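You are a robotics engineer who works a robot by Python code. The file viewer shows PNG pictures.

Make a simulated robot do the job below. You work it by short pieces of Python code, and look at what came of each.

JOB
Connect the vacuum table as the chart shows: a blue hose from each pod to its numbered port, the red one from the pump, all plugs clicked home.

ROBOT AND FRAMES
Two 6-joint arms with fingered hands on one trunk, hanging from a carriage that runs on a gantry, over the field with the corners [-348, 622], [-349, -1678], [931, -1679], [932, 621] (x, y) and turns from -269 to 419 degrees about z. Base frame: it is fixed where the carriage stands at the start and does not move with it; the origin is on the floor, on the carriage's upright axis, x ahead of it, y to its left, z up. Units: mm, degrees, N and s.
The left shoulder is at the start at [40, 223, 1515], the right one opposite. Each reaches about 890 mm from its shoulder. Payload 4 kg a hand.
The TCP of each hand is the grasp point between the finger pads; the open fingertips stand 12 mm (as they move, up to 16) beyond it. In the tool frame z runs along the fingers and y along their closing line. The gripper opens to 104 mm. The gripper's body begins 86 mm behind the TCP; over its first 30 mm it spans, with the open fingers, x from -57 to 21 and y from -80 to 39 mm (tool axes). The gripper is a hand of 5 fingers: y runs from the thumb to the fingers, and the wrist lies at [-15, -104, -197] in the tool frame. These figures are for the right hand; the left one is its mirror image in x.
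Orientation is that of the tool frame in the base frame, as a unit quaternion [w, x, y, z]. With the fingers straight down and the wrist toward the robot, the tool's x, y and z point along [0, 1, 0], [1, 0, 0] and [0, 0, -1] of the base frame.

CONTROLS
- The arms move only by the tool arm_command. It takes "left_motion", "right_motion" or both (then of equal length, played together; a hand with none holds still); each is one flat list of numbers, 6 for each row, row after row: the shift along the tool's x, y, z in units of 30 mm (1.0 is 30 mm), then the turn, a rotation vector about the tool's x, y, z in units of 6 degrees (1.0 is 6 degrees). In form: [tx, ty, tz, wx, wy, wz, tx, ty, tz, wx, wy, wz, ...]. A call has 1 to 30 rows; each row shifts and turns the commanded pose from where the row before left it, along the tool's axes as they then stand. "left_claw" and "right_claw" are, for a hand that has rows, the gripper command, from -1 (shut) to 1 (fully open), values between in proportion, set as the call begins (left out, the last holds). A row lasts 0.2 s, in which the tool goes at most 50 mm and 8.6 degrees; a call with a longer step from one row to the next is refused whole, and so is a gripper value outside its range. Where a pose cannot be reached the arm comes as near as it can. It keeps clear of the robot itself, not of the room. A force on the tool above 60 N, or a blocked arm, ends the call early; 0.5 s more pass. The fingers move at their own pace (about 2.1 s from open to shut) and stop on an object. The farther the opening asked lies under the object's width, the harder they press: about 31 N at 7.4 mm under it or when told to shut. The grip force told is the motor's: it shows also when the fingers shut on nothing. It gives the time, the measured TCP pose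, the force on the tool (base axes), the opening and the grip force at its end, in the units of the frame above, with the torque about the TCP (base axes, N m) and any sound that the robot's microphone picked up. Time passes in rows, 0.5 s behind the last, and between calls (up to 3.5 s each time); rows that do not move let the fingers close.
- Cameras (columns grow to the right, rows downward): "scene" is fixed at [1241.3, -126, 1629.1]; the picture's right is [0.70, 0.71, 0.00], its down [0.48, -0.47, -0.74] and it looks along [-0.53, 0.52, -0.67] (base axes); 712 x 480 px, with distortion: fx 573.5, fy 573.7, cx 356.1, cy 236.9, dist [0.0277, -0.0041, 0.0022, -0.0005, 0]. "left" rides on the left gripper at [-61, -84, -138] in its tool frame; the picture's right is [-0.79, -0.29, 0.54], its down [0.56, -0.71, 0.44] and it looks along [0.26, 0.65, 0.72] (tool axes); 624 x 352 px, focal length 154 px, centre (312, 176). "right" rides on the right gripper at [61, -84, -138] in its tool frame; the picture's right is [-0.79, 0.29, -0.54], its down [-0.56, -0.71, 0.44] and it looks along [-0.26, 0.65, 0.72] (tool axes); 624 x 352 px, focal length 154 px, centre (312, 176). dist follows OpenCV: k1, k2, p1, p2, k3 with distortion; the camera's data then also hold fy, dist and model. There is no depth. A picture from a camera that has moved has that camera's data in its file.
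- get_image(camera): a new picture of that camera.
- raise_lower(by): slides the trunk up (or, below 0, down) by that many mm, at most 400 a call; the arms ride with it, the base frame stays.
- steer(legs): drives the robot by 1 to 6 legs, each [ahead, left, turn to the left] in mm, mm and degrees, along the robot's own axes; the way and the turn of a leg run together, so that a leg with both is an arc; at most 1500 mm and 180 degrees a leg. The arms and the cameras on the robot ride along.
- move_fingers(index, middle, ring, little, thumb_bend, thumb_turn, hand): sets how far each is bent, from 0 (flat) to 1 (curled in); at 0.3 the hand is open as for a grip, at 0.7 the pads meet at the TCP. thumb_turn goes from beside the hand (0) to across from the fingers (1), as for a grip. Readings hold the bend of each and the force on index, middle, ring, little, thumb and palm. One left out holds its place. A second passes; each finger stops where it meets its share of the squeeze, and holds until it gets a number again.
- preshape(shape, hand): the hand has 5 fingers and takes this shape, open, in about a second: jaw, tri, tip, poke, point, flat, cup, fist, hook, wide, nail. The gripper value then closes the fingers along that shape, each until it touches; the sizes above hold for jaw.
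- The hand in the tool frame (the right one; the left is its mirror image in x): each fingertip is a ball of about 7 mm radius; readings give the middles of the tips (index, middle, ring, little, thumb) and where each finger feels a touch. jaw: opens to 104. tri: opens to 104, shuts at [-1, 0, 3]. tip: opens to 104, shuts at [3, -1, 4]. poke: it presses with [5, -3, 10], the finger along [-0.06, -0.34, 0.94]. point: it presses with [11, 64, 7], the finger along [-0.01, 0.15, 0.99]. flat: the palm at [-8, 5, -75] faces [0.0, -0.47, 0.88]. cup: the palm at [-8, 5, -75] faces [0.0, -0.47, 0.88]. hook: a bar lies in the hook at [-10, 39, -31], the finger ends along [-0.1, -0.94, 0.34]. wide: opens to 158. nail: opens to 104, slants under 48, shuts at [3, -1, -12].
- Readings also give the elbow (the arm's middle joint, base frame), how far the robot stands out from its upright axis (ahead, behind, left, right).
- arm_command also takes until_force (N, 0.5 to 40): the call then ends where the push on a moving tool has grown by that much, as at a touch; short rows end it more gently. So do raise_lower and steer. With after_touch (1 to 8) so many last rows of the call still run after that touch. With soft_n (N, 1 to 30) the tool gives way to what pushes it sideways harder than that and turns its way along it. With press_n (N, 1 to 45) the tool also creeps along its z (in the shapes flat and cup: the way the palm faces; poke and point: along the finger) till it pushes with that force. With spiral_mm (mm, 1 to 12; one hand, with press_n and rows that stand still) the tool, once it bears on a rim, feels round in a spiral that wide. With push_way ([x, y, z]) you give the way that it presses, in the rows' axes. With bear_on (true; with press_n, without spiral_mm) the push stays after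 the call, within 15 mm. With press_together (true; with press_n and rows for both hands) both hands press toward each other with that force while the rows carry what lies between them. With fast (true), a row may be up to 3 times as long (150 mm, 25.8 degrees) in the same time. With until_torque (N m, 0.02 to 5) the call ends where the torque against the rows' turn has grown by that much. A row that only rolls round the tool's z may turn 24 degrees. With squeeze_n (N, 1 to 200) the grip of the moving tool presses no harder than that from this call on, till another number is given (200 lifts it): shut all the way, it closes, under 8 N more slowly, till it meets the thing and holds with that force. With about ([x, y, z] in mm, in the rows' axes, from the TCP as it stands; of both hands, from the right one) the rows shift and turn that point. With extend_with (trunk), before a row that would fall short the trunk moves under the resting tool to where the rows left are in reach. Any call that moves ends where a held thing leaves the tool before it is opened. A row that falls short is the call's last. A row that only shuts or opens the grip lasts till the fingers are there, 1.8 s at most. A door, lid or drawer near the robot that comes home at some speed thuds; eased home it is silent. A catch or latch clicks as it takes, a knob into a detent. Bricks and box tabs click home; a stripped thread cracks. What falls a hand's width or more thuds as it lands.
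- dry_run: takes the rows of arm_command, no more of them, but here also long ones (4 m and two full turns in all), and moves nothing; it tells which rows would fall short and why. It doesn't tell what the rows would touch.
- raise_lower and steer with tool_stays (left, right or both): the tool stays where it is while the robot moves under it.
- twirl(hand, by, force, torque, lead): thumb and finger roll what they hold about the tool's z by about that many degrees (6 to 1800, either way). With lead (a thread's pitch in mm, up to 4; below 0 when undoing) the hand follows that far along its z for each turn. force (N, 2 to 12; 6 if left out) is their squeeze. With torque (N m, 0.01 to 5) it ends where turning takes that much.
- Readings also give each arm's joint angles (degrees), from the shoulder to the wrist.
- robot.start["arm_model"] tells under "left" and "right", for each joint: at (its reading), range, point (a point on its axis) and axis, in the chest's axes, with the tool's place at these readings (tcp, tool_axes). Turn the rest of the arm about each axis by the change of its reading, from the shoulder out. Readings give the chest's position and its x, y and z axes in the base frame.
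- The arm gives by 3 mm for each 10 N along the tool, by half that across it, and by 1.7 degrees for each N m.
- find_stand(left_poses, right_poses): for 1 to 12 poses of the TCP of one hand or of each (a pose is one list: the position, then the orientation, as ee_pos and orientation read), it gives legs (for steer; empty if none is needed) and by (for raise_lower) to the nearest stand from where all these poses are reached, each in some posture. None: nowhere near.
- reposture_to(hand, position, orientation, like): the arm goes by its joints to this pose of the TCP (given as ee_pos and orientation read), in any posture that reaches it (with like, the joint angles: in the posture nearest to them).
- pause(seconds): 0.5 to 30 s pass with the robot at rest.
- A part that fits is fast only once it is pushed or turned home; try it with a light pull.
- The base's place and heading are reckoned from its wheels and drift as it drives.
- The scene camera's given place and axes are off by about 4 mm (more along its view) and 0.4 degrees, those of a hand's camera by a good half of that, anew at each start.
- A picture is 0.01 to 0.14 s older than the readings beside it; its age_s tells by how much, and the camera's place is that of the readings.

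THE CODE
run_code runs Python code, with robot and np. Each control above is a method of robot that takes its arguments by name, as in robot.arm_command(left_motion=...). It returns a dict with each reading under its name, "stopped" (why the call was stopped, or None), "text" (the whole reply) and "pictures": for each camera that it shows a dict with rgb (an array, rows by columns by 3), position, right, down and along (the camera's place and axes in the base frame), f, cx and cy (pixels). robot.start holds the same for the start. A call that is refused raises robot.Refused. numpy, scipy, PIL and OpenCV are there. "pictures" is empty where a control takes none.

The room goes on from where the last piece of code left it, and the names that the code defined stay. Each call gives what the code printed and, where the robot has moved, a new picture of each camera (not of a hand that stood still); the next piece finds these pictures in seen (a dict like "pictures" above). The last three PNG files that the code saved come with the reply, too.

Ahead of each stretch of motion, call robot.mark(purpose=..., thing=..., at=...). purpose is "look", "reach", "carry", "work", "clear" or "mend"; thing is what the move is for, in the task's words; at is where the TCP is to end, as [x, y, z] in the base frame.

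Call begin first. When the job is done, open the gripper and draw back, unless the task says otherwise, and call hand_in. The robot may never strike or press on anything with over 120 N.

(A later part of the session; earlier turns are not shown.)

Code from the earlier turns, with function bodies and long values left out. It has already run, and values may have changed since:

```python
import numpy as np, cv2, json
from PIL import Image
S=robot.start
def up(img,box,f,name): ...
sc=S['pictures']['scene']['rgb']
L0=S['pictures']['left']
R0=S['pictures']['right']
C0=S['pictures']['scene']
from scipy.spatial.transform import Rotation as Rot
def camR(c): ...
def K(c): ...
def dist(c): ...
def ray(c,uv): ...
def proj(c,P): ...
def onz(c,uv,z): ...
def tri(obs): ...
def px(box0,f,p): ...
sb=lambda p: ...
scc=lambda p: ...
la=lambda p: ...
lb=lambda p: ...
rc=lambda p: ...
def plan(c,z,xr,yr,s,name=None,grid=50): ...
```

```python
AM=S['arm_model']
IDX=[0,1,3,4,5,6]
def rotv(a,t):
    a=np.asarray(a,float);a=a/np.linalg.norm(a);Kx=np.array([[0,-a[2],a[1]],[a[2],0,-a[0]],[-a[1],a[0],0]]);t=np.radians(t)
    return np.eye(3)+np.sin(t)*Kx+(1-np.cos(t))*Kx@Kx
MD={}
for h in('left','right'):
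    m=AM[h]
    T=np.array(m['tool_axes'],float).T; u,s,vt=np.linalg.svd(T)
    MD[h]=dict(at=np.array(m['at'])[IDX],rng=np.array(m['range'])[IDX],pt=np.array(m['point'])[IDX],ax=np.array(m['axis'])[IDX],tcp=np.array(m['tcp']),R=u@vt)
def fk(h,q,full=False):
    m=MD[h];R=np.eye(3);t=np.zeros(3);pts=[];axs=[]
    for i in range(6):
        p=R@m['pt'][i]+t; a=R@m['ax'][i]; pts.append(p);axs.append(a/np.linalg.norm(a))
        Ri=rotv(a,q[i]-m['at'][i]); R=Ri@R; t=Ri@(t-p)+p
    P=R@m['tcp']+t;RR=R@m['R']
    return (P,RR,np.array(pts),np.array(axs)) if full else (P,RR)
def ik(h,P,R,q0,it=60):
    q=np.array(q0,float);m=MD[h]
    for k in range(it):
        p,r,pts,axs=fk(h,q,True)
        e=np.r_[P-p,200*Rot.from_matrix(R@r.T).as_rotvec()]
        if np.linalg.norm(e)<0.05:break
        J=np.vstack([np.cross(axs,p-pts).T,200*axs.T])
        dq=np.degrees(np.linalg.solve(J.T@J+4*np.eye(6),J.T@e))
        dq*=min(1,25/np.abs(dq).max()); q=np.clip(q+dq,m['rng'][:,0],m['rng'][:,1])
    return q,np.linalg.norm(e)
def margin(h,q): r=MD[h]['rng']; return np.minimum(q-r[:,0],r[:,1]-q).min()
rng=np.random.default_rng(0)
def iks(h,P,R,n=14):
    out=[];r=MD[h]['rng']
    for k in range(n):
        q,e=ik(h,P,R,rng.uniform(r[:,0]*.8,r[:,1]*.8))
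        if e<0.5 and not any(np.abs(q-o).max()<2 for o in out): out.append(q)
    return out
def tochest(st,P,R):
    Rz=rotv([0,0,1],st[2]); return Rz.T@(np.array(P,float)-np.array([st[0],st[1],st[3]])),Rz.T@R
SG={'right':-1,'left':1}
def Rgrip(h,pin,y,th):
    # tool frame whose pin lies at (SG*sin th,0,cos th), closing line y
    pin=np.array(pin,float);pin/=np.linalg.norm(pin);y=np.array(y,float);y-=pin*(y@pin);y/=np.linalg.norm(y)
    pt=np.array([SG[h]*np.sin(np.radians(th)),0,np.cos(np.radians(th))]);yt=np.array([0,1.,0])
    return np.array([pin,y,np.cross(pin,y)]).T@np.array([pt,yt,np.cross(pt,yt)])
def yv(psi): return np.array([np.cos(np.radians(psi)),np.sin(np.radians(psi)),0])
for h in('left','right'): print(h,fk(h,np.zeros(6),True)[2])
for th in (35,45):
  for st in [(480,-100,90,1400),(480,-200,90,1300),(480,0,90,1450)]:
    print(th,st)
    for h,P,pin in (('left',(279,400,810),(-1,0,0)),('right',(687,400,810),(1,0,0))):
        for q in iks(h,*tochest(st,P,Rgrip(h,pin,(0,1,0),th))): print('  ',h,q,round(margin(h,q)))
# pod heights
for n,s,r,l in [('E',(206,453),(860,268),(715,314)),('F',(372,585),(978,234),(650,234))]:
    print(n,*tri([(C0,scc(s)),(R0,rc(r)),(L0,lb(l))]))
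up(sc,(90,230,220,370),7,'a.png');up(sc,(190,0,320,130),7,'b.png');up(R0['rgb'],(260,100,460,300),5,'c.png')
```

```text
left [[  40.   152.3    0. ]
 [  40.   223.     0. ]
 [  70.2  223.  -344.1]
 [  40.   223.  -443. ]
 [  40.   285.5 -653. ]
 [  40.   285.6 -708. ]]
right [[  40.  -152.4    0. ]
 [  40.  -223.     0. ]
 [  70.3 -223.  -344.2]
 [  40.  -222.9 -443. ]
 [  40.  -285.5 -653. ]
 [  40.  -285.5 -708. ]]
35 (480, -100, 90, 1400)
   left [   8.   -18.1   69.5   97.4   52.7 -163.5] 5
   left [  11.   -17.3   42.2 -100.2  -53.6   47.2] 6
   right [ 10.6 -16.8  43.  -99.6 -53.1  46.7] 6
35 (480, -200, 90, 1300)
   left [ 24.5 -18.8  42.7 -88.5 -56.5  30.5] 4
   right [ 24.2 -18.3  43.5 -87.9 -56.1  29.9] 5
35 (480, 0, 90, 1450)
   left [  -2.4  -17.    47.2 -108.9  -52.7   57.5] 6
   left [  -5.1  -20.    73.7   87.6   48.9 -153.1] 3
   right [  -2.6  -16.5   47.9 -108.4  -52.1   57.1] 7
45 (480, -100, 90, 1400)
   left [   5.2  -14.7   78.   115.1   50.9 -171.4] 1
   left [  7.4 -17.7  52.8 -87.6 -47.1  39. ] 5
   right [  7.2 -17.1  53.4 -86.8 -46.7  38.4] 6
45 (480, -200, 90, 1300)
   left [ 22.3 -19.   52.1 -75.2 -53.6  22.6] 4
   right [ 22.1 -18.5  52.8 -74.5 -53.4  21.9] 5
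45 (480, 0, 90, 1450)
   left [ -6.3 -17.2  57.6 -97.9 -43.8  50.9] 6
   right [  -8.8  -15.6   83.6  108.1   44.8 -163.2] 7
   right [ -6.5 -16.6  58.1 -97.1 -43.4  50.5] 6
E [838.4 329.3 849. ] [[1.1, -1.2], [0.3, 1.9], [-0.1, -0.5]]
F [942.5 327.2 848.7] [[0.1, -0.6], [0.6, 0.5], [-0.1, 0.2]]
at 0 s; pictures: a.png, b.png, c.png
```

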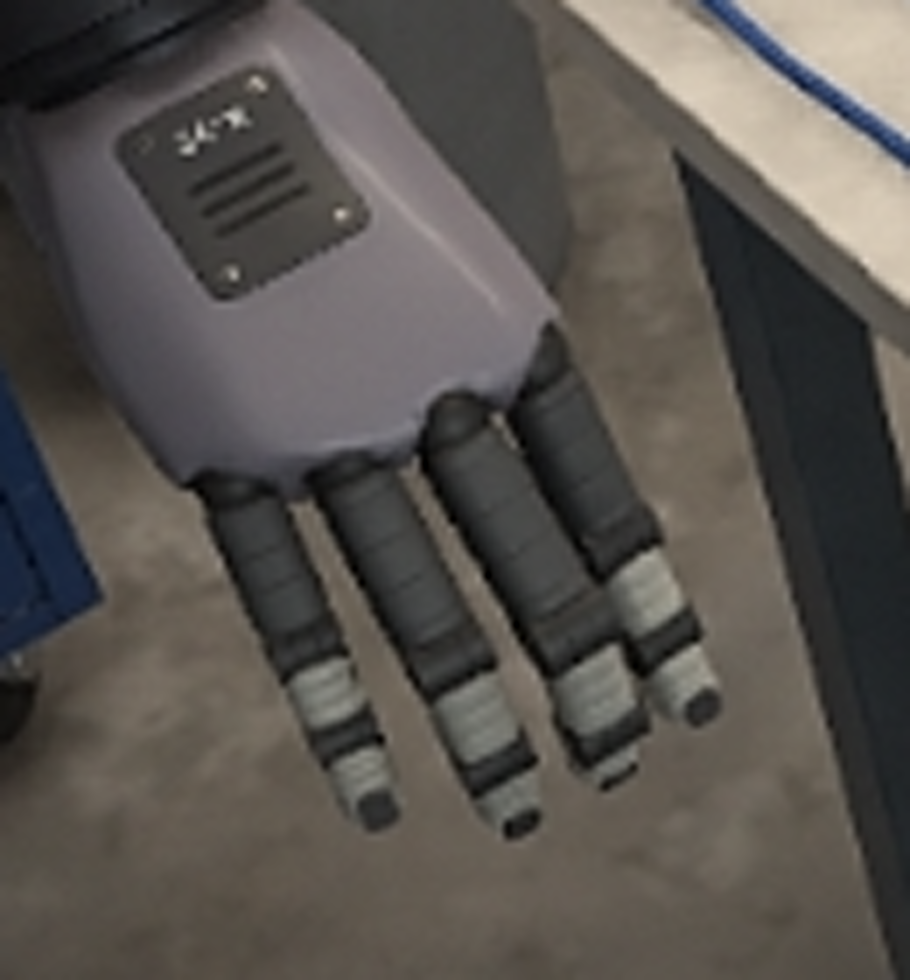

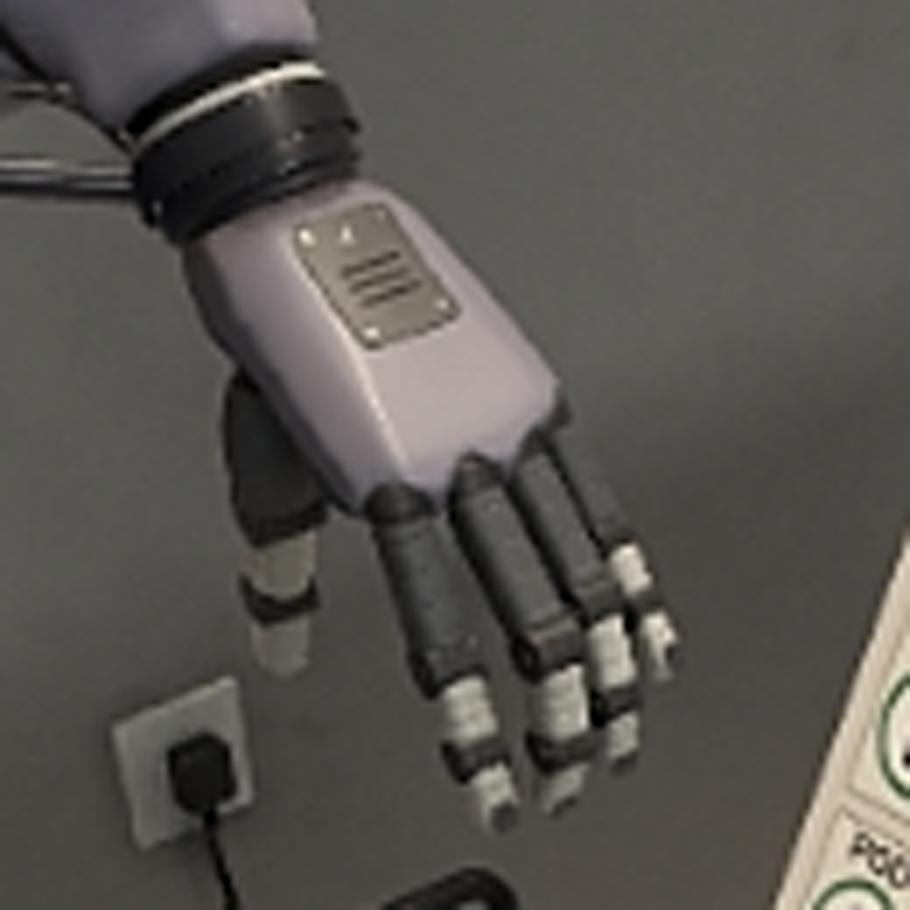

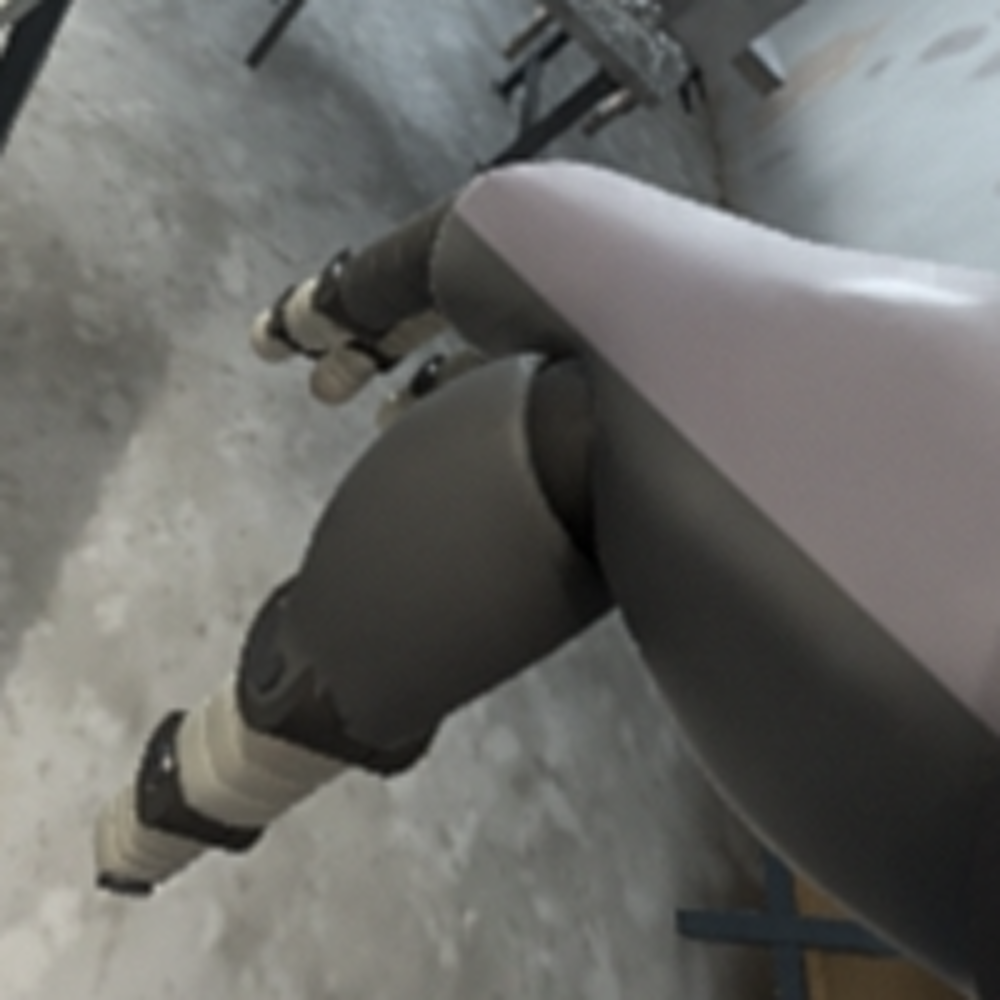

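```python
def blobc(c,uv,r=4):
    g=c['rgb'].astype(float).mean(2);u,v=int(round(uv[0])),int(round(uv[1]))
    for k in range(2):
        w=g[v-r:v+r+1,u-r:u+r+1];bg=np.percentile(w,75);m=np.clip(bg*0.85-w,0,None)
        yy,xx=np.mgrid[v-r:v+r+1,u-r:u+r+1];cu,cv=(m*xx).sum()/m.sum(),(m*yy).sum()/m.sum();u,v=int(round(cu)),int(round(cv))
    return np.array([cu,cv])
HP={'1':(388,259),'2':(454,304),'3':(523,351),'4':(596,400),'5':(671,452),'6':(751,507),'7':(836,565),'8':(925,625),'IN':(1018,690),'A':(542,187),'B':(704,288),'C':(884,400),'D':(1084,525),'P':(1277,625),'E':(293,391),'F':(458,514),'G':(643,654),'H':(854,814)}
HUV={k:blobc(C0,scc(v),3) for k,v in HP.items()}
H={k:onz(C0,v,842) for k,v in HUV.items()}
for k in H:print(k,H[k],HUV[k])
sa=lambda p:px((280,20),5,p)
bl=onz(C0,sa((82,630)),805);br=onz(C0,sa((680,1005)),805);print('chart bottom',bl,br)
ex=(br-bl)/np.linalg.norm(br-bl)
for p,b in (((282,53),bl),((972,358),br)):
    o,d=ray(C0,sa(p));t=((b-o)@ex)/(d@ex);print('chart top',o+t*d)
print('foot back',onz(C0,sa((948,835)),804))
o,d=ray(C0,scc((1280,497)));print('pump top front left', o+d*(632-o[1])/d[1])
print('cabinet wheel',onz(C0,(88,335),0),'bin',onz(C0,(130,160),400),'wall socket',onz(C0,(217,110),400),'leg',onz(C0,(232,402),0))
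def quatR(q): return Rot.from_quat([q[1],q[2],q[3],q[0]]).as_matrix()
def Rquat(R): q=Rot.from_matrix(R).as_quat(); return [float(q[3]),float(q[0]),float(q[1]),float(q[2])]
ST=S
def pose(h,s=None):
    s=s or ST; return np.array(s[h+'_ee_pos'],float),quatR(s[h+'_orientation'])
def row(P0,R0_,P1,R1): return list(R0_.T@(P1-P0)/30)+list(np.degrees(Rot.from_matrix(R0_.T@R1).as_rotvec())/6)
for th in (35,45):
    st=(483,-100,90,1450);kw={}
    for h,P,pin in (('left',(279,400,810),(-1,0,0)),('right',(687,400,810),(1,0,0))):
        p,r=tochest(st,P,Rgrip(h,pin,(0,1,0),th));p=p+np.array(S['chest position'])
        kw[h+'_motion']=row(*pose(h),p,r)
    print(robot.dry_run(**kw)['text'])
```

```text
1 [814.7 492.8 842. ] [430.4 283.8]
2 [859.6 492.5 842. ] [449.2 296.6]
3 [904.6 492.2 842. ] [469.  310.1]
4 [949.4 492.1 842. ] [489.8 324.2]
5 [994.1 491.8 842. ] [511.4 339. ]
6 [1039.   491.4  842. ] [534.3 354.7]
7 [1083.7  491.2  842. ] [558.4 371.1]
8 [1128.5  490.8  842. ] [583.7 388.5]
IN [1173.2  490.6  842. ] [610.6 406.8]
A [839.9 596.1 842. ] [474.5 263.2]
B [944.8 595.3 842. ] [520.7 292. ]
C [1049.2  594.6  842. ] [571.9 323.9]
D [1153.6  593.8  842. ] [629.4 359.9]
P [1238.1  604.2  842. ] [684.5 388.2]
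E [839.4 389.3 842. ] [403.4 321.5]
F [944.  388.8 842. ] [450.4 356.7]
G [1048.6  388.2  842. ] [503.4 396.7]
H [1153.   387.5  842. ] [563.6 442.2]
chart bottom [234.1 652.5 805. ] [649.3 645.9 805. ]
chart top [ 236.5  801.5 1066.7]
chart top [ 651.7  797.2 1062.8]
foot back [656.5 831.2 804. ]
pump top front left [1212.   632.   884.9]
cabinet wheel [-338.2  104.     0. ] bin [-620.8  532.2  400. ] wall socket [-701.8  974.5  400. ] leg [242.2 305.1   0. ]
left hand would fall short: row 1 (row 1: the arm would meet the robot's body; short by 93.0 mm and 15.0 degrees; no clear posture reaches the last pose from here; it does with the tool turned by [-21.0, -12.0, -17.0] degrees about the base axes; with extend_with the robot looks for a place from which the rows are in reach)
right hand would fall short: row 1 (row 1: the arm would meet the robot's body; short by 307.0 mm and 55.0 degrees; no clear posture reaches the last pose from here; it does with the tool turned by [15.0, 0.0, 0.0] degrees about the base axes; with extend_with the robot looks for a place from which the rows are in reach)
left fingertips at the last pose, as now bent (base frame): [[558.0, 199.0, 864.0], [559.0, 212.0, 880.0], [559.0, 220.0, 900.0], [555.0, 219.0, 930.0], [441.0, 204.0, 873.0]]
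right fingertips at the last pose, as now bent (base frame): [[558.0, -201.0, 864.0], [559.0, -214.0, 881.0], [559.0, -222.0, 900.0], [555.0, -221.0, 930.0], [441.0, -206.0, 874.0]]
left hand would fall short: row 1 (row 1: the arm would meet the robot's body; short by 84.0 mm and 10.0 degrees; the last pose is in reach with the trunk moved by 50.0 mm; with extend_with the robot looks for a place from which the rows are in reach)
right hand would fall short: row 1 (row 1: the arm would meet the robot's body; short by 307.0 mm and 45.0 degrees; the last pose is in reach with the trunk moved by 50.0 mm; with extend_with the robot looks for a place from which the rows are in reach)
left fingertips at the last pose, as now bent (base frame): [[558.0, 197.0, 865.0], [559.0, 212.0, 879.0], [559.0, 224.0, 896.0], [555.0, 229.0, 926.0], [441.0, 204.0, 873.0]]
right fingertips at the last pose, as now bent (base frame): [[558.0, -199.0, 865.0], [559.0, -215.0, 879.0], [559.0, -226.0, 897.0], [555.0, -231.0, 927.0], [441.0, -206.0, 873.0]]
at 0 s; pictures: scene
```

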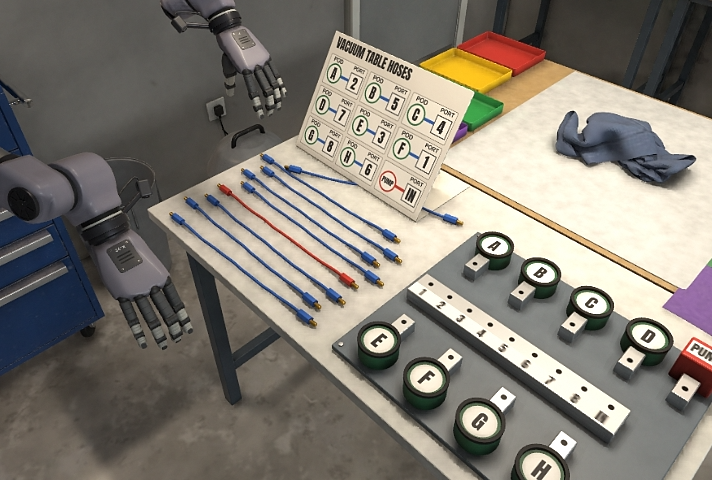

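```python
import re,time
CP=np.array(S['chest position'])
def rows_of(h,poses,start=None):
    P,R=start or pose(h);out=[]
    for p,r in poses: out+=row(P,R,p,r);P,R=p,r
    return [float(x) for x in out]
def short(t): return ' | '.join(l[:230] for l in t.split('\n') if 'fingertips' not in l and not l.startswith('at '))
t0=time.time()
for th in (40,50):
  for D,Zc in [(500,1500),(500,1600),(600,1450),(600,1350),(700,1350),(700,1250),(650,1200),(760,1200)]:
    st=(483,400-D,90,Zc)
    p,r=tochest(st,(279,400,810),Rgrip('left',(-1,0,0),(0,1,0),th));
    q,e=ik('left',p,r,[10,-17,50,-87,-47,38]);p=p+CP
    pr,rr=pose('right');away=(pr+np.array([-100,-350,0]),rr)
    mid=(p+np.array([0,120,60]),r)
    res=robot.dry_run(left_motion=rows_of('left',[pose('left'),mid,(p,r)]),right_motion=rows_of('right',[away,away,away]))
    print(th,D,Zc,q,round(e,1),short(res['text']))
print(time.time()-t0)
```

```text
end (1 is at the shoulder); short by 34.0 mm and 0.0 degrees; no clear posture reaches the last pose from here; it does with the tool turned by [-30.0, 0.0, 0.0] degrees abo | right hand would fall short: row 1, 2, 3 (row 1: the arm would meet the robot's body; short by 363.0 mm and 0.0 degrees; another posture of the arm reaches the last pose; with extend_with the robot looks for a place from which the
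40 500 1600 [  48.7   -9.     2.  -130.2  -71.2  121.1] 391.2 left hand would fall short: row 2, 3 (row 2: the arm is stretched; short by 30.0 mm and 4.0 degrees; no clear posture reaches the last pose from here; with extend_with the robot looks for a place from which the rows are in reach) | right hand would fall short: row 1, 2, 3 (row 1: the arm would meet the robot's body; short by 363.0 mm and 0.0 degrees; another posture of the arm reaches the last pose; with extend_with the robot looks for a place from which the
40 600 1450 [  42.3  -11.3   27.  -109.9  -50.1   81.4] 374.0 left hand would fall short: row 3 (row 3: joint 3 at its end (1 is at the shoulder); short by 80.0 mm and 0.0 degrees; the last pose is in reach with the trunk moved by -600.0 mm; with extend_with the robot looks for a place from  | right hand would fall short: row 1, 2, 3 (row 1: the arm would meet the robot's body; short by 363.0 mm and 0.0 degrees; another posture of the arm reaches the last pose; with extend_with the robot looks for a place from which the
40 600 1350 [ 27.  -16.1  32.6 -87.8 -52.3  40.7] 0.0 left hand would fall short: row 3 (row 3: the arm would meet the other arm; short by 132.0 mm and 0.0 degrees; the last pose is in reach with the trunk moved by -500.0 mm; with extend_with the robot looks for a place from which th | right hand would fall short: row 1, 2, 3 (row 1: the arm would meet the robot's body; short by 363.0 mm and 0.0 degrees; another posture of the arm reaches the last pose; with extend_with the robot looks for a place from which the
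40 700 1350 [ 54.8 -12.3  27.  -97.3 -47.1  66.9] 391.9 left hand would fall short: row 2, 3 (row 2: the arm would meet the other arm; short by 23.0 mm and 3.0 degrees; the last pose is in reach with the trunk moved by -200.0 mm; with extend_with the robot looks for a place from which  | right hand would fall short: row 1, 2, 3 (row 1: the arm would meet the robot's body; short by 363.0 mm and 0.0 degrees; another posture of the arm reaches the last pose; with extend_with the robot looks for a place from which the
40 700 1250 [ 50.3 -15.4  11.5 -80.8 -54.1  39.2] 0.0 left hand would fall short: row 3 (row 3: the arm would meet the other arm; short by 73.0 mm and 0.0 degrees; another posture of the arm reaches the last pose; with extend_with the robot looks for a place from which the rows are i | right hand would fall short: row 1, 2, 3 (row 1: the arm would meet the robot's body; short by 363.0 mm and 0.0 degrees; another posture of the arm reaches the last pose; with extend_with the robot looks for a place from which the
40 650 1200 [ 32.2 -20.4  52.6 -73.4 -60.8  11.9] 0.0 left hand would fall short: row 3 (row 3: the arm would meet the robot's body; short by 64.0 mm and 0.0 degrees; the last pose is in reach with the trunk moved by -50.0 mm; with extend_with the robot looks for a place from which t | right hand would fall short: row 1, 2, 3 (row 1: the arm would meet the robot's body; short by 363.0 mm and 0.0 degrees; another posture of the arm reaches the last pose; with extend_with the robot looks for a place from which the
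40 760 1200 [ 58.6 -15.5  22.1 -72.5 -53.   31.3] 245.2 left hand would fall short: row 3 (row 3: joint 3 at its end (1 is at the shoulder); short by 88.0 mm and 0.0 degrees; the last pose is in reach with the trunk moved by -100.0 mm; with extend_with the robot looks for a place from  | right hand would fall short: row 1, 2, 3 (row 1: the arm would meet the robot's body; short by 363.0 mm and 0.0 degrees; another posture of the arm reaches the last pose; with extend_with the robot looks for a place from which the
50 500 1500 [  22.3  -10.8   12.7 -104.2  -42.3   76.8] 0.0 right hand would fall short: row 1, 2, 3 (row 1: the arm would meet the robot's body; short by 363.0 mm and 0.0 degrees; another posture of the arm reaches the last pose; with extend_with the robot looks for a place from which the
50 500 1600 [  28.1   -7.4    2.  -126.2  -44.3  104.4] 254.3 left hand would fall short: row 2, 3 (row 2: joint 3 at its end (1 is at the shoulder); short by 13.0 mm and 1.0 degrees; the last pose is in reach with the trunk moved by -150.0 mm; with extend_with the robot looks for a place fr | right hand would fall short: row 1, 2, 3 (row 1: the arm would meet the robot's body; short by 363.0 mm and 0.0 degrees; another posture of the arm reaches the last pose; with extend_with the robot looks for a place from which the
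50 600 1450 [ 34.1 -11.1   7.6 -95.6 -42.   67.2] 144.7 left hand would fall short: row 3 (row 3: the arm would meet the other arm; short by 100.0 mm and 0.0 degrees; the last pose is in reach with the trunk moved by -450.0 mm; with extend_with the robot looks for a place from which th | right hand would fall short: row 1, 2, 3 (row 1: the arm would meet the robot's body; short by 363.0 mm and 0.0 degrees; another posture of the arm reaches the last pose; with extend_with the robot looks for a place from which the
50 600 1350 [ 23.6 -16.1  43.8 -73.4 -48.3  30.9] 0.0 left hand would fall short: row 3 (row 3: the arm would meet the robot's body; short by 71.0 mm and 0.0 degrees; the last pose is in reach with the trunk moved by -350.0 mm; with extend_with the robot looks for a place from which  | right hand would fall short: row 1, 2, 3 (row 1: the arm would meet the robot's body; short by 363.0 mm and 0.0 degrees; another posture of the arm reaches the last pose; with extend_with the robot looks for a place from which the
50 700 1350 [ 51.3 -11.8   2.  -82.5 -41.1  55.7] 41.1 left hand would fall short: row 3 (row 3: the arm would meet the other arm; short by 100.0 mm and 0.0 degrees; the last pose is in reach with the trunk moved by -150.0 mm; with extend_with the robot looks for a place from which th | right hand would fall short: row 1, 2, 3 (row 1: the arm would meet the robot's body; short by 363.0 mm and 0.0 degrees; another posture of the arm reaches the last pose; with extend_with the robot looks for a place from which the
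50 700 1250 [ 44.5 -15.3  28.4 -65.5 -52.5  26.4] 0.0 left hand would fall short: row 3 (row 3: the arm would meet the other arm; short by 33.0 mm and 0.0 degrees; the last pose is in reach with the trunk moved by -50.0 mm; with extend_with the robot looks for a place from which the  | right hand would fall short: row 1, 2, 3 (row 1: the arm would meet the robot's body; short by 363.0 mm and 0.0 degrees; another posture of the arm reaches the last pose; with extend_with the robot looks for a place from which the
50 650 1200 [ 31.8 -19.9  59.6 -60.6 -61.8   6.5] 0.0 left hand would fall short: row 3 (row 3: the arm would meet the robot's body; short by 49.0 mm and 0.0 degrees; another posture of the arm reaches the last pose; with extend_with the robot looks for a place from which the rows ar | right hand would fall short: row 1, 2, 3 (row 1: the arm would meet the robot's body; short by 363.0 mm and 0.0 degrees; another posture of the arm reaches the last pose; with extend_with the robot looks for a place from which the
50 760 1200 [ 65.6 -13.4   2.  -66.3 -47.4  37.7] 25.4 left hand would fall short: row 3 (row 3: joint 3 at its end (1 is at the shoulder); short by 41.0 mm and 0.0 degrees; the last pose is in reach with the trunk moved by -50.0 mm; with extend_with the robot looks for a place from w | right hand would fall short: row 1, 2, 3 (row 1: the arm would meet the robot's body; short by 363.0 mm and 0.0 degrees; another posture of the arm reaches the last pose; with extend_with the robot looks for a place from which the
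14.29954743385315
at 0 s; pictures: scene
```

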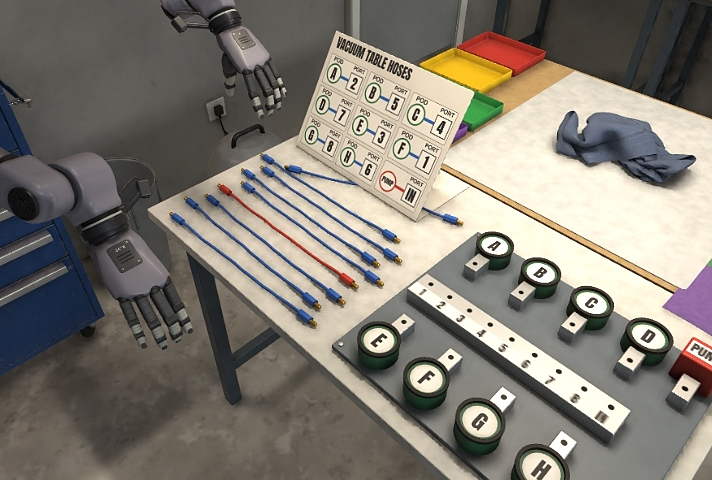

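```python
robot.mark(purpose='reach',thing='hose plugs',at=[687,292,812])
r1=robot.preshape(shape='tip',hand='right')
r2=robot.preshape(shape='tip',hand='left')
ST=r2
print(r2['text'])
```

```text
time_s: 1.8
left_ee_pos: [337.2, 457.7, 1048.0]
left_orientation: [0.0, 0.707, 0.707, 0.0]
left_contact_force: [0.5, -0.3, 0.8]
left_moment: [0.01, 0.0, -0.01]
left_gripper_width: 99.2
left_grasp_force: 0.1
left_shape: tip
left_bend: [0.32, 0.9, 0.92, 0.92, 0.3, 0.98]
left_finger forces: [0.1, 0.0, 0.1, 0.1, 0.1, 0.1]
left_fingertips: [[-11.2, 56.6, 3.3], [10.1, -4.1, -42.9], [25.5, -6.5, -50.3], [42.2, -9.5, -55.2], [0.2, -58.7, 2.1]]
left_joint angles: [-44.8, 63.5, 0.0, 116.3, 14.3, -30.7, 50.9]
left_elbow: [-48.1, 528.8, 1386.3]
right_ee_pos: [619.0, 68.9, 951.1]
right_orientation: [-0.001, 0.707, 0.707, 0.0]
right_contact_force: [-0.1, -1.0, -1.5]
right_moment: [-0.01, 0.01, 0.05]
right_gripper_width: 104.2
right_grasp_force: 0.2
right_shape: tip
right_bend: [0.3, 0.93, 0.95, 0.96, 0.3, 0.98]
right_finger forces: [0.1, 0.1, 0.0, 0.1, 0.0, 0.1]
right_fingertips: [[10.6, 58.2, 3.6], [-9.4, -4.0, -47.0], [-25.7, -6.8, -55.0], [-42.4, -10.0, -61.9], [-0.9, -59.9, 2.7]]
right_joint angles: [41.7, -20.7, 0.0, 26.8, 144.5, 37.3, -148.7]
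right_elbow: [277.6, -100.5, 1295.8]
trunk travel left (down, up): [-688.0, 112.0]
robot x, y, heading: [-1.1, 1.1, -0.2]
stands out: [686.0, 119.0, 609.0, 295.0]
chest position: [0.4, -1.0, 1515.0]
chest axes: [[1.0, 0.0, 0.0], [0.0, 1.0, 0.0], [0.0, 0.0, 1.0]]
at 2 s; pictures: scene, left
```

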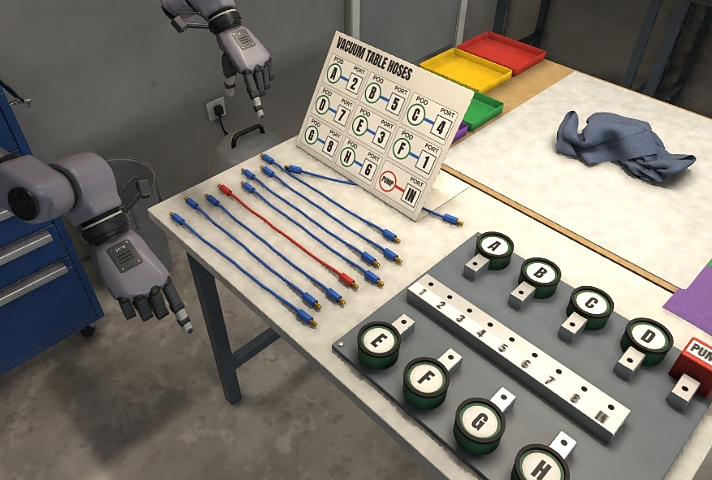

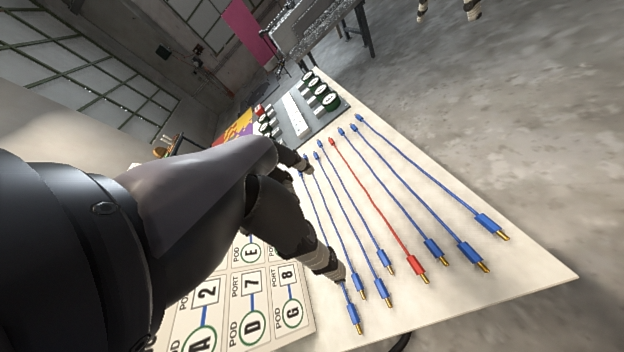

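```python
# pinch frame: centre and closing line in tool axes (right hand; left mirrored)
PC={'right':np.array([3.,0,4]),'left':np.array([-3.,0,4])}
SK=12.
def pinch_axes(h,th):
    s=-SG[h]
    yt=np.array([s*np.sin(np.radians(SK)),np.cos(np.radians(SK)),0]);zt=np.array([0,0,1.]);xt=np.cross(yt,zt)
    pt=SG[h]*np.sin(np.radians(th))*xt+np.cos(np.radians(th))*zt
    return pt,yt
def gpose(h,C,pin,y,th):
    pin=np.array(pin,float);pin/=np.linalg.norm(pin);y=np.array(y,float);y-=pin*(y@pin);y/=np.linalg.norm(y)
    pt,yt=pinch_axes(h,th)
    R=np.array([pin,y,np.cross(pin,y)]).T@np.array([pt,yt,np.cross(pt,yt)])
    return np.array(C,float)-R@PC[h],R
DN=(0,0,-1)
def track(h,st,poses,q0,n=8):
    q=np.array(q0,float);out=[];prev=None
    for P,R in poses:
        steps=[(P,R)] if prev is None else [(prev[0]+(P-prev[0])*t,Rot.from_rotvec(t*Rot.from_matrix(R@prev[1].T).as_rotvec()).as_matrix()@prev[1]) for t in np.linspace(0,1,n+1)[1:]]
        for p,r in steps:
            q,e=ik(h,*tochest(st,p,r),q);out.append(np.r_[q,e])
        prev=(P,R)
    return np.array(out)
TH=42
QP=[7,-5,53,-87,-47,38]
for Zc in (1420,):
  for x,D,hd in [(340,450,90),(400,450,100),(480,450,112),(400,520,100),(400,380,100)]:
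    st=(x,412-D,hd,Zc)
    t=track('right',st,[gpose('right',(669,412,811),(1,0,0),(0,1,0),TH),gpose('right',(640,412,900),DN,(0,1,0),TH)],QP,4)
    print('R',st);print(t)
  for x,D,hd in [(626,450,90),(560,450,80),(480,450,68),(560,380,75)]:
    st=(x,412-D,hd,Zc)
    t=track('left',st,[gpose('left',(271,410,811),(-1,0,0),(0,1,0),TH),gpose('left',(400,410,900),DN,(0,1,0),TH)],QP,4)
    print('L',st);print(t[[0,-1]],track('right',st,[gpose('right',(640,412,900),DN,(0,1,0),TH)],[0,5,70,0,-30,0]))
```

```text
R (340, -38, 90, 1420)
[[ -1.   -5.7  59.2 -89.5 -45.8  55.5   0. ]
 [ -4.9  -5.1  80.6 -48.  -43.3  27.6   0. ]
 [ -5.8   2.5  95.3  -9.7 -53.5  15.3   0. ]
 [ -6.9  15.6 100.7  23.7 -56.9  19.    0. ]
 [ -7.1  27.7  97.5  58.5 -51.7  18.3   0. ]]
R (400, -38, 100, 1420)
[[ -5.3  -6.6  63.7 -86.4 -54.2  57.1   0. ]
 [-10.6  -5.4  85.4 -52.7 -49.2  37.6   0. ]
 [-13.6   2.4 100.9 -17.2 -54.2  28.2   0. ]
 [-17.3  16.7 108.   15.2 -52.7  33.7   0. ]
 [-20.5  30.7 106.9  49.7 -40.2  33.9   0. ]]
R (480, -38, 112, 1420)
[[ -7.4  -8.7  65.5 -83.7 -64.8  60.3   0. ]
 [-14.6  -7.4  88.1 -57.9 -56.9  48.2   0. ]
 [-19.7  -0.5 104.4 -27.2 -56.2  42.3   0. ]
 [-25.9  13.3 112.9   1.7 -50.3  49.4   0. ]
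 [-31.8  27.3 113.1  29.3 -32.   54.8   0. ]]
R (400, -108, 100, 1420)
[[  6.8  -4.6  50.4 -84.9 -54.   58.6   0. ]
 [  0.8  -3.1  74.2 -50.5 -49.6  37.8   0. ]
 [ -2.1   3.9  90.  -15.2 -54.6  27.4   0. ]
 [ -4.9  15.9  97.3  17.4 -54.7  29.8   0. ]
 [ -7.   27.6  96.1  51.8 -46.3  28.6   0. ]]
R (400, 32, 100, 1420)
[[-16.3  -8.6  72.9 -89.9 -53.6  59.1   0. ]
 [-21.8  -7.8  93.6 -56.6 -46.5  39.8   0. ]
 [-25.    0.3 109.1 -19.9 -51.1  29.2   0. ]
 [-29.5  16.7 116.   12.  -48.3  36.7   0. ]
 [-33.8  33.  114.8  46.  -32.5  38.    0. ]]
L (626, -38, 90, 1420)
[[ -1.5  -2.9  60.2 -86.6 -44.4  54.8   0. ]
 [ -7.5  15.2 102.7  44.4 -56.2  21.3   0. ]] [[ -6.2 -23.   99.3  11.  -57.9  12.8   4.2]]
L (560, -38, 80, 1420)
[[ -6.3  -4.6  65.  -84.2 -53.3  56.5   0. ]
 [-17.   14.2 109.9  35.  -49.1  33.1   0. ]] [[ -1.  -20.9  95.3  17.  -64.    6.2   0. ]]
L (480, -38, 68, 1420)
[[ -9.   -6.8  67.5 -81.8 -63.9  59.8   0. ]
 [-24.7   9.5 114.2  20.5 -43.1  46.6   0. ]] [[  7.9 -18.8  85.7  22.8 -69.6  -1.1   0. ]]
L (560, 32, 75, 1420)
[[-19.8  -4.1  76.3 -83.5 -56.1  60.    0. ]
 [-34.7  18.3 119.1  30.8 -37.7  41.4   0. ]] [[-10.4 -23.  103.7  15.8 -68.4  -2.9  35.9]]
at 2 s; pictures: none, as the robot has not moved
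```

```python
def jq(h,s=None): return np.array((s or ST)[h+'_joint angles'])[IDX]
def fkb(h,q,s=None):
    s=s or ST;A=np.array(s['chest axes'],float).T;p,r=fk(h,q);return A@p+np.array(s['chest position']),A@r
q0=jq('right')
q2s=list(range(-2,-23,-2))
for q3 in (40,90):
  for q1 in (-15,0,15,25,32,40):
    qa=q0.copy();qa[1]=5
    qb=np.array([q1,5,q3,100,50,-130.])
    qs=[q0+(qa-q0)*t for t in (.5,1)]+[qa+(qb-qa)*t for t in np.linspace(0,1,7)[1:]]
    n0=len(qs)
    for q2 in q2s: q=qb.copy();q[1]=q2;qs.append(q)
    t=robot.dry_run(right_motion=rows_of('right',[fkb('right',q) for q in qs]))['text']
    m=re.search(r'\(row (\d+): ([^;]*);',t)
    print(q1,q3,(q2s[int(m.group(1))-n0-1] if int(m.group(1))>n0 else 'early',m.group(2)) if m else 'free')
```

```text
-15 40 (-14, "the arm would meet the robot's body")
0 40 (-14, "the arm would meet the robot's body")
15 40 (-14, "the arm would meet the robot's body")
25 40 (-16, "the arm would meet the robot's body")
32 40 (-18, "the arm would meet the robot's body")
40 40 (-22, "the arm would meet the robot's body")
-15 90 (-14, "the arm would meet the robot's body")
0 90 (-14, "the arm would meet the robot's body")
15 90 (-14, "the arm would meet the robot's body")
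25 90 (-16, "the arm would meet the robot's body")
32 90 (-18, "the arm would meet the robot's body")
40 90 (-22, "the arm would meet the robot's body")
at 2 s; pictures: scene
```

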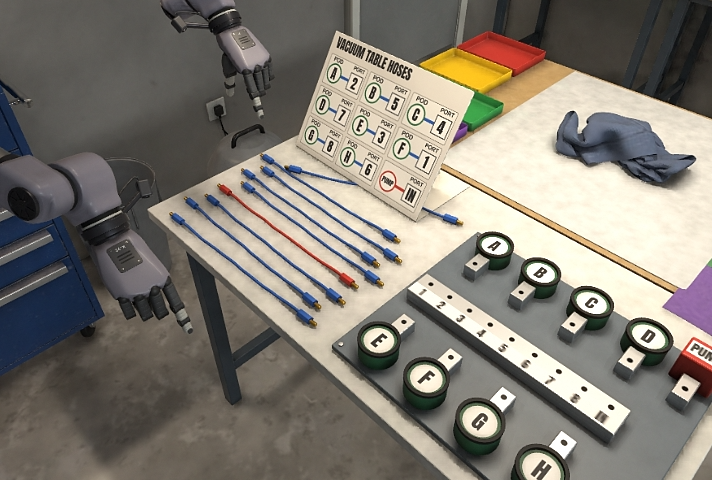

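```python
def q2lim(q1): return np.interp(q1,[18,25,32,40,45],[-12.5,-14.5,-16.5,-20.5,-22.5])
def marg(h,q,e=0):
    if e>1: return -50
    return min(q[1]-q2lim(q[0]),(q[2]-2)/3,(144-q[2])/2,(164-abs(q[3]))/3,(115-abs(q[4]))/3,(abs(q[4])-10)/3,(172-abs(q[5]))/3,(q[0]+66)/3)
def hold(h,C,pitch,psi,th=None,roll=0):
    out=yv(psi+SG[h]*90);pin=out*np.cos(np.radians(pitch))+np.array(DN)*np.sin(np.radians(pitch))
    return gpose(h,C,pin,rotv(pin,roll)@yv(psi),th or TH)
res=[]
for Zc in (1350,1450):
 for D in (450,550,620):
  for hd in (70,90):
   for pitch,Xr,z in ((45,630,870),(90,590,880)):
    for psi in (90,120):
     best=(-99,)
     for x in range(int(540-(90-hd)*D*0.0175)-40,int(540-(90-hd)*D*0.0175)+81,30):
      st=(x,412-D,hd,Zc)
      ql,el=ik('left',*tochest(st,*hold('left',(271,410,811),0,90)),QP,25)
      qr,er=ik('right',*tochest(st,*hold('right',(Xr,412,z),pitch,psi)),[0,-5,80,0,-50,0],25)
      m=min(marg('left',ql,el),marg('right',qr,er))
      if m>best[0]:best=(round(m,1),st,pitch,psi,ql,qr)
     res.append(best)
for b in sorted(res,key=lambda b:-b[0])[:25]:print(b)
```

```text
(np.float64(9.2), (590, -208, 90, 1350), 90, 120, array([ 27.7,  -6.1,  33.9, -85. , -48.3,  51.4]), array([ 40.8, -10.1,  47.2,  36. , -67.3,  -7. ]))
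(np.float64(5.4), (403, -208, 70, 1350), 90, 90, array([ 22. ,  -8.3,  42.8, -78.9, -67.3,  53.3]), array([ 42.1, -14.4,  42.9,  29. , -56.4,   2.8]))
(np.float64(4.5), (397, -138, 70, 1450), 90, 90, array([ 21.5,  -9. ,  21.2, -89.2, -65.6,  77.4]), array([ 31.9, -11.2,  43.4,  35.8, -50.4,  -7.7]))
(np.float64(4.4), (590, -138, 90, 1450), 90, 120, array([  25.9,   -3.8,   15.1, -103.1,  -47.6,   79.3]), array([ 30. ,  -9.9,  47.4,  38.7, -59.9, -15.4]))
(np.float64(3.5), (313, -208, 70, 1350), 45, 120, array([ 35.1, -14.5,  18.4, -84.5, -72.2,  66.6]), array([ 45.3, -12. ,  41.4,  10.4, -53.9, -36.6]))
(np.float64(3.4), (313, -208, 70, 1350), 45, 90, array([ 35.1, -14.5,  18.4, -84.5, -72.2,  66.6]), array([ 40.4, -17.3,  43.2, -20. , -47.8,   6.5]))
(np.float64(3.1), (560, -38, 90, 1450), 90, 120, array([  2.3,  -8.4,  48.3, -98.5, -48.3,  65.8]), array([  8. ,  -9.4,  79.7,  35.8, -70.5, -11.4]))
(np.float64(2.9), (500, -208, 90, 1350), 90, 90, array([ 31.9, -13.6,  24.1, -92.5, -55.1,  58.7]), array([ 22.4,  -7.2,  76.1,  22.4, -60.4,  22. ]))
(np.float64(2.4), (427, -138, 70, 1350), 90, 120, array([  7.3, -10.1,  63. , -79.4, -67.5,  47.1]), array([ 46.5, -12.7,  36.5,  38.8, -76. , -22.6]))
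(np.float64(1.7), (560, -138, 90, 1350), 90, 120, array([ 12.7, -10.8,  55.3, -84.3, -50.7,  42.9]), array([ 24. ,  -9.1,  75.4,  34.2, -78.5,  -2.5]))
(np.float64(1.4), (432, -38, 70, 1450), 90, 120, array([ -1.8, -11.1,  52.2, -89.9, -64.8,  68.5]), array([ 26.1, -11. ,  53.6,  38.3, -76.3, -27.9]))
(np.float64(0.3), (367, -138, 70, 1450), 45, 120, array([ 29.4, -11. ,   6. , -91.5, -67.8,  85.4]), array([ 29.1, -15.4,  49.7,   6.5, -46.5, -38.5]))
(np.float64(0.0), (500, -208, 90, 1350), 45, 120, array([ 31.9, -13.6,  24.1, -92.5, -55.1,  58.7]), array([ 24.7, -14.4,  73.6,  -6.2, -61.7, -16.2]))
(np.float64(-0.2), (397, -138, 70, 1350), 90, 90, array([  9.5, -12.7,  59.2, -82.3, -68.9,  49.2]), array([ 25.5, -14.5,  71. ,  25.5, -68.6,   5.5]))
(np.float64(-0.7), (530, -38, 90, 1450), 90, 90, array([   3. ,  -11.2,   46.3, -101.3,  -50.5,   67. ]), array([ -5.2, -13.2,  92.3,  21.5, -51.7,  12.2]))
(np.float64(-1.1), (560, -38, 90, 1350), 90, 120, array([ -5.2, -13.6,  75.9, -85.6, -48.7,  38.6]), array([  6.6, -12.7,  99.1,  30.4, -85.7,  -1.6]))
(np.float64(-1.1), (402, -38, 70, 1450), 90, 90, array([  0.8, -13.6,  48. , -92.2, -66.9,  70.3]), array([  9.8, -11.2,  76.6,  31.5, -62. ,  -3.8]))
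(np.float64(-1.2), (530, -138, 90, 1350), 90, 90, array([ 13.4, -13.7,  53.3, -87.8, -52.4,  44.8]), array([ 10.3, -13.6,  91.8,  15.9, -64.5,  21.8]))
(np.float64(-1.4), (560, -138, 90, 1450), 90, 90, array([  28.2,   -6.3,   10.2, -105.1,  -50.6,   81.8]), array([ 12.5, -13.9,  70.5,  19.5, -46. ,  15.3]))
(np.float64(-3.5), (432, -38, 70, 1350), 90, 120, array([ -9.1, -16. ,  79.1, -86. , -66. ,  46.9]), array([ 21.6, -13.9,  78.5,  33.9, -92.7, -15.5]))
(np.float64(-3.8), (372, -38, 70, 1450), 45, 120, array([  3.9, -15.9,  42.9, -94.1, -69.1,  72.5]), array([  9. , -16.3,  79.6,   6. , -57.6, -42.8]))
(np.float64(-3.9), (367, -138, 70, 1350), 45, 120, array([ 12.1, -15.2,  54.6, -84.8, -70.6,  51.6]), array([ 26.3, -18.8,  71.8,   1.6, -65.8, -35.7]))
(np.float64(-5.5), (500, -138, 90, 1350), 45, 120, array([ 14.2, -16.4,  50.7, -91.1, -54.2,  47.1]), array([ 12.7, -18. ,  90.7,  -8.5, -66.8, -20.1]))
(np.float64(-5.5), (500, -208, 90, 1350), 45, 90, array([ 31.9, -13.6,  24.1, -92.5, -55.1,  58.7]), array([ 24.4, -19.8,  67. , -34.6, -58.3,  23. ]))
(np.float64(-5.6), (367, -138, 70, 1450), 45, 90, array([ 29.4, -11. ,   6. , -91.5, -67.8,  85.4]), array([ 25.4, -20.3,  46.5, -29.2, -37.4,  11.4]))
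at 2 s; pictures: none, as the robot has not moved
```

```python
def show(h,st,poses,q0,n=3,tag=''):
    t=track(h,st,poses,q0,n);m=[marg(h,q[:6],q[6]) for q in t]
    print(tag,h,st,'min margin %.1f'%min(m),'first',t[0][:6],'last',t[-1][:6]);return t[-1][:6]
y=411
for S1,S2 in [((440,y-610,94,1350),(450,y-610,75,1350)),((460,y-620,96,1350),(460,y-620,76,1350)),((400,y-620,90,1350),(520,y-620,82,1350)),((480,y-620,98,1340),(480,y-620,78,1340))]:
    q=show('right',S1,[hold('right',(669,y,880),0,90),hold('right',(669,y,811),0,90),hold('right',(665,y,840),0,90),hold('right',(595,y,880),90,100)],QP)
    q=show('right',S2,[hold('right',(595,y,880),90,100)],q)
    q=show('left',S2,[hold('left',(271,y,880),0,90),hold('left',(271,y,811),0,90),hold('left',(275,y,840),0,90),hold('left',(380,y,900),90,90)],QP)
    print()
for st in [(900,-30,60,1350),(850,20,55,1350),(931,-50,65,1350)]:
    show('right',st,[hold('right',H['P']+[0,0,z],90,60) for z in (90,20)],[20,0,70,30,-50,0])
    show('left',st,[hold('left',H['IN']+[0,0,z],90,60) for z in (90,20)],[20,0,70,30,-50,0])
```

```text
right (440, -199, 94, 1350) min margin -0.7 first [ 21.5 -14.2  55.1 -80.3 -58.9  35. ] last [ 21.4   8.5  78.2  42.3 -66.3  13.7]
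 right (450, -199, 75, 1350) min margin 7.6 first [ 39.2 -12.5  49.1  31.9 -63.4  -1.5] last [ 39.2 -12.5  49.1  31.9 -63.4  -1.5]
 left (450, -199, 75, 1350) min margin 2.2 first [ 17.4 -10.3  62.6 -75.5 -66.8  35.3] last [  9.    7.2  96.5  24.9 -61.1  39.6]

 right (460, -209, 96, 1350) min margin -0.1 first [ 23.2 -14.   52.6 -80.4 -60.8  36.9] last [ 21.4   8.2  78.1  41.  -65.1  15.5]
 right (460, -209, 76, 1350) min margin 8.3 first [ 40.7 -12.5  46.4  32.  -61.6  -1.1] last [ 40.7 -12.5  46.4  32.  -61.6  -1.1]
 left (460, -209, 76, 1350) min margin 3.2 first [ 19.3  -9.6  60.1 -75.  -65.7  35.6] last [ 11.2   7.7  93.7  26.5 -61.1  38. ]

 right (400, -209, 90, 1350) min margin 1.4 first [ 24.8 -13.1  50.3 -79.8 -55.   34.9] last [ 28.1   8.3  68.4  45.1 -67.    7.1]
 right (520, -209, 82, 1350) min margin 3.6 first [ 33.5 -13.6  58.   26.6 -62.1   6.1] last [ 33.5 -13.6  58.   26.6 -62.1   6.1]
 left (520, -209, 82, 1350) min margin 4.4 first [ 20.3  -8.7  58.9 -74.1 -60.   33.1] last [ 15.3   9.1  88.9  32.8 -62.7  30.8]

 right (480, -209, 98, 1340) min margin -0.8 first [ 22.7 -14.7  55.  -80.  -63.2  35.6] last [ 19.6   8.1  82.3  39.1 -65.7  19.2]
 right (480, -209, 78, 1340) min margin 6.1 first [ 37.4 -13.1  53.7  29.2 -63.9   2.7] last [ 37.4 -13.1  53.7  29.2 -63.9   2.7]
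 left (480, -209, 78, 1340) min margin 3.2 first [ 19.3  -9.7  62.  -74.1 -64.5  32.7] last [ 12.5   8.4  93.9  28.4 -63.1  36.6]

 right (900, -30, 60, 1350) min margin -50.0 first [ 46.8 -16.7  40.8  13.2 -46.8  28.4] last [ 49.1 -15.   25.1  16.2 -33.7  25.1]
 left (900, -30, 60, 1350) min margin -6.4 first [ 17.9 -18.9  89.    9.3 -68.5  25.1] last [ 17.1 -16.2  78.1  13.4 -57.1  21.9]
 right (850, 20, 55, 1350) min margin -50.0 first [ 44.1 -15.4  47.   17.7 -52.9  22.1] last [ 42.9 -14.   38.   18.8 -43.   19.8]
 left (850, 20, 55, 1350) min margin -50.0 first [ 13.6 -23.   92.4   0.9 -65.7  27.8] last [ 12.6 -21.3  81.7   5.1 -54.2  26.5]
 right (931, -50, 65, 1350) min margin -50.0 first [ 43.9 -15.6  45.7   9.9 -47.3  33.6] last [ 55.1 -13.6  12.8  20.4 -25.9  24.6]
 left (931, -50, 65, 1350) min margin -5.3 first [ 20.8 -18.6  85.3  12.4 -69.6  21.3] last [ 20.2 -16.   74.   16.7 -58.4  17.4]
at 2 s; pictures: none, as the robot has not moved
```

```python
from scipy.optimize import minimize
def evalst(st,items):
    m=99;qs=[]
    for h,poses,q0 in items:
        q=np.array(q0,float)
        for P,R in poses:
            q,e=ik(h,*tochest(st,P,R),q,25);qs.append(q)
            m=min(m,marg(h,q) if e<1 else min(marg(h,q),0)-e/8)
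    return m,qs
y=411
for Zc in (1200,1240,1280,1320):
    it=[('right',[hold('right',(669,y,860),0,90),hold('right',(669,y,811),0,90),hold('right',(595,y,870),90,100)],[40,-15,30,-80,-50,40]),('left',[hold('left',(271,y,860),0,90),hold('left',(271,y,811),0,90)],[40,-15,30,-80,-50,40])]
    b=max(((evalst((470,y-D,90,Zc),it)[0],D) for D in range(620,760,10)))
    print(Zc,b,evalst((470,y-b[1],90,Zc),it)[1])
```

```text
1200 (np.float64(3.539684198759584), 710) [array([ 47.5, -18.9,  33.8, -77. , -64.3,  30.9]), array([ 49.7, -17.3,  20.6, -81.2, -61.1,  42.9]), array([ 47.6,  -0.2,  60.2,  33.7, -74.1,  16.7]), array([ 47.5, -19. ,  33.8, -77. , -64.3,  30.9]), array([ 49.7, -17.3,  20.6, -81.2, -61.1,  42.9])]
1240 (np.float64(2.615008932217675), 700) [array([ 45.3, -18.3,  30.2, -79.9, -62.3,  36.9]), array([ 51.2, -16.3,   9.9, -85.7, -59.2,  53.4]), array([ 44.5,  -0.2,  58.8,  34.6, -70.4,  14. ]), array([ 45.4, -18.3,  30.2, -79.9, -62.3,  36.9]), array([ 51.3, -16.3,   9.8, -85.7, -59.2,  53.4])]
1280 (np.float64(0.9881059373379522), 670) [array([ 38. , -18.5,  35.4, -82.8, -61. ,  38.7]), array([ 43. , -16.4,  17.3, -88.2, -58.7,  53.9]), array([ 37.3,  -0.1,  64.4,  34.9, -69.1,  13. ]), array([ 38.1, -18.5,  35.3, -82.8, -61. ,  38.7]), array([ 43.1, -16.4,  17.3, -88.2, -58.8,  53.9])]
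1320 (np.float64(-0.08967290934142014), 650) [array([ 34.7, -18. ,  33.4, -86.2, -59.5,  44.4]), array([ 43.4, -15.5,   8.3, -93.3, -58. ,  64.1]), array([ 33.2,  -0.1,  64.4,  36. , -65.8,  10.3]), array([ 34.8, -18. ,  33.4, -86.2, -59.5,  44.4]), array([ 43.5, -15.5,   8.2, -93.3, -58. ,  64.1])]
at 2 s; pictures: none, as the robot has not moved
```

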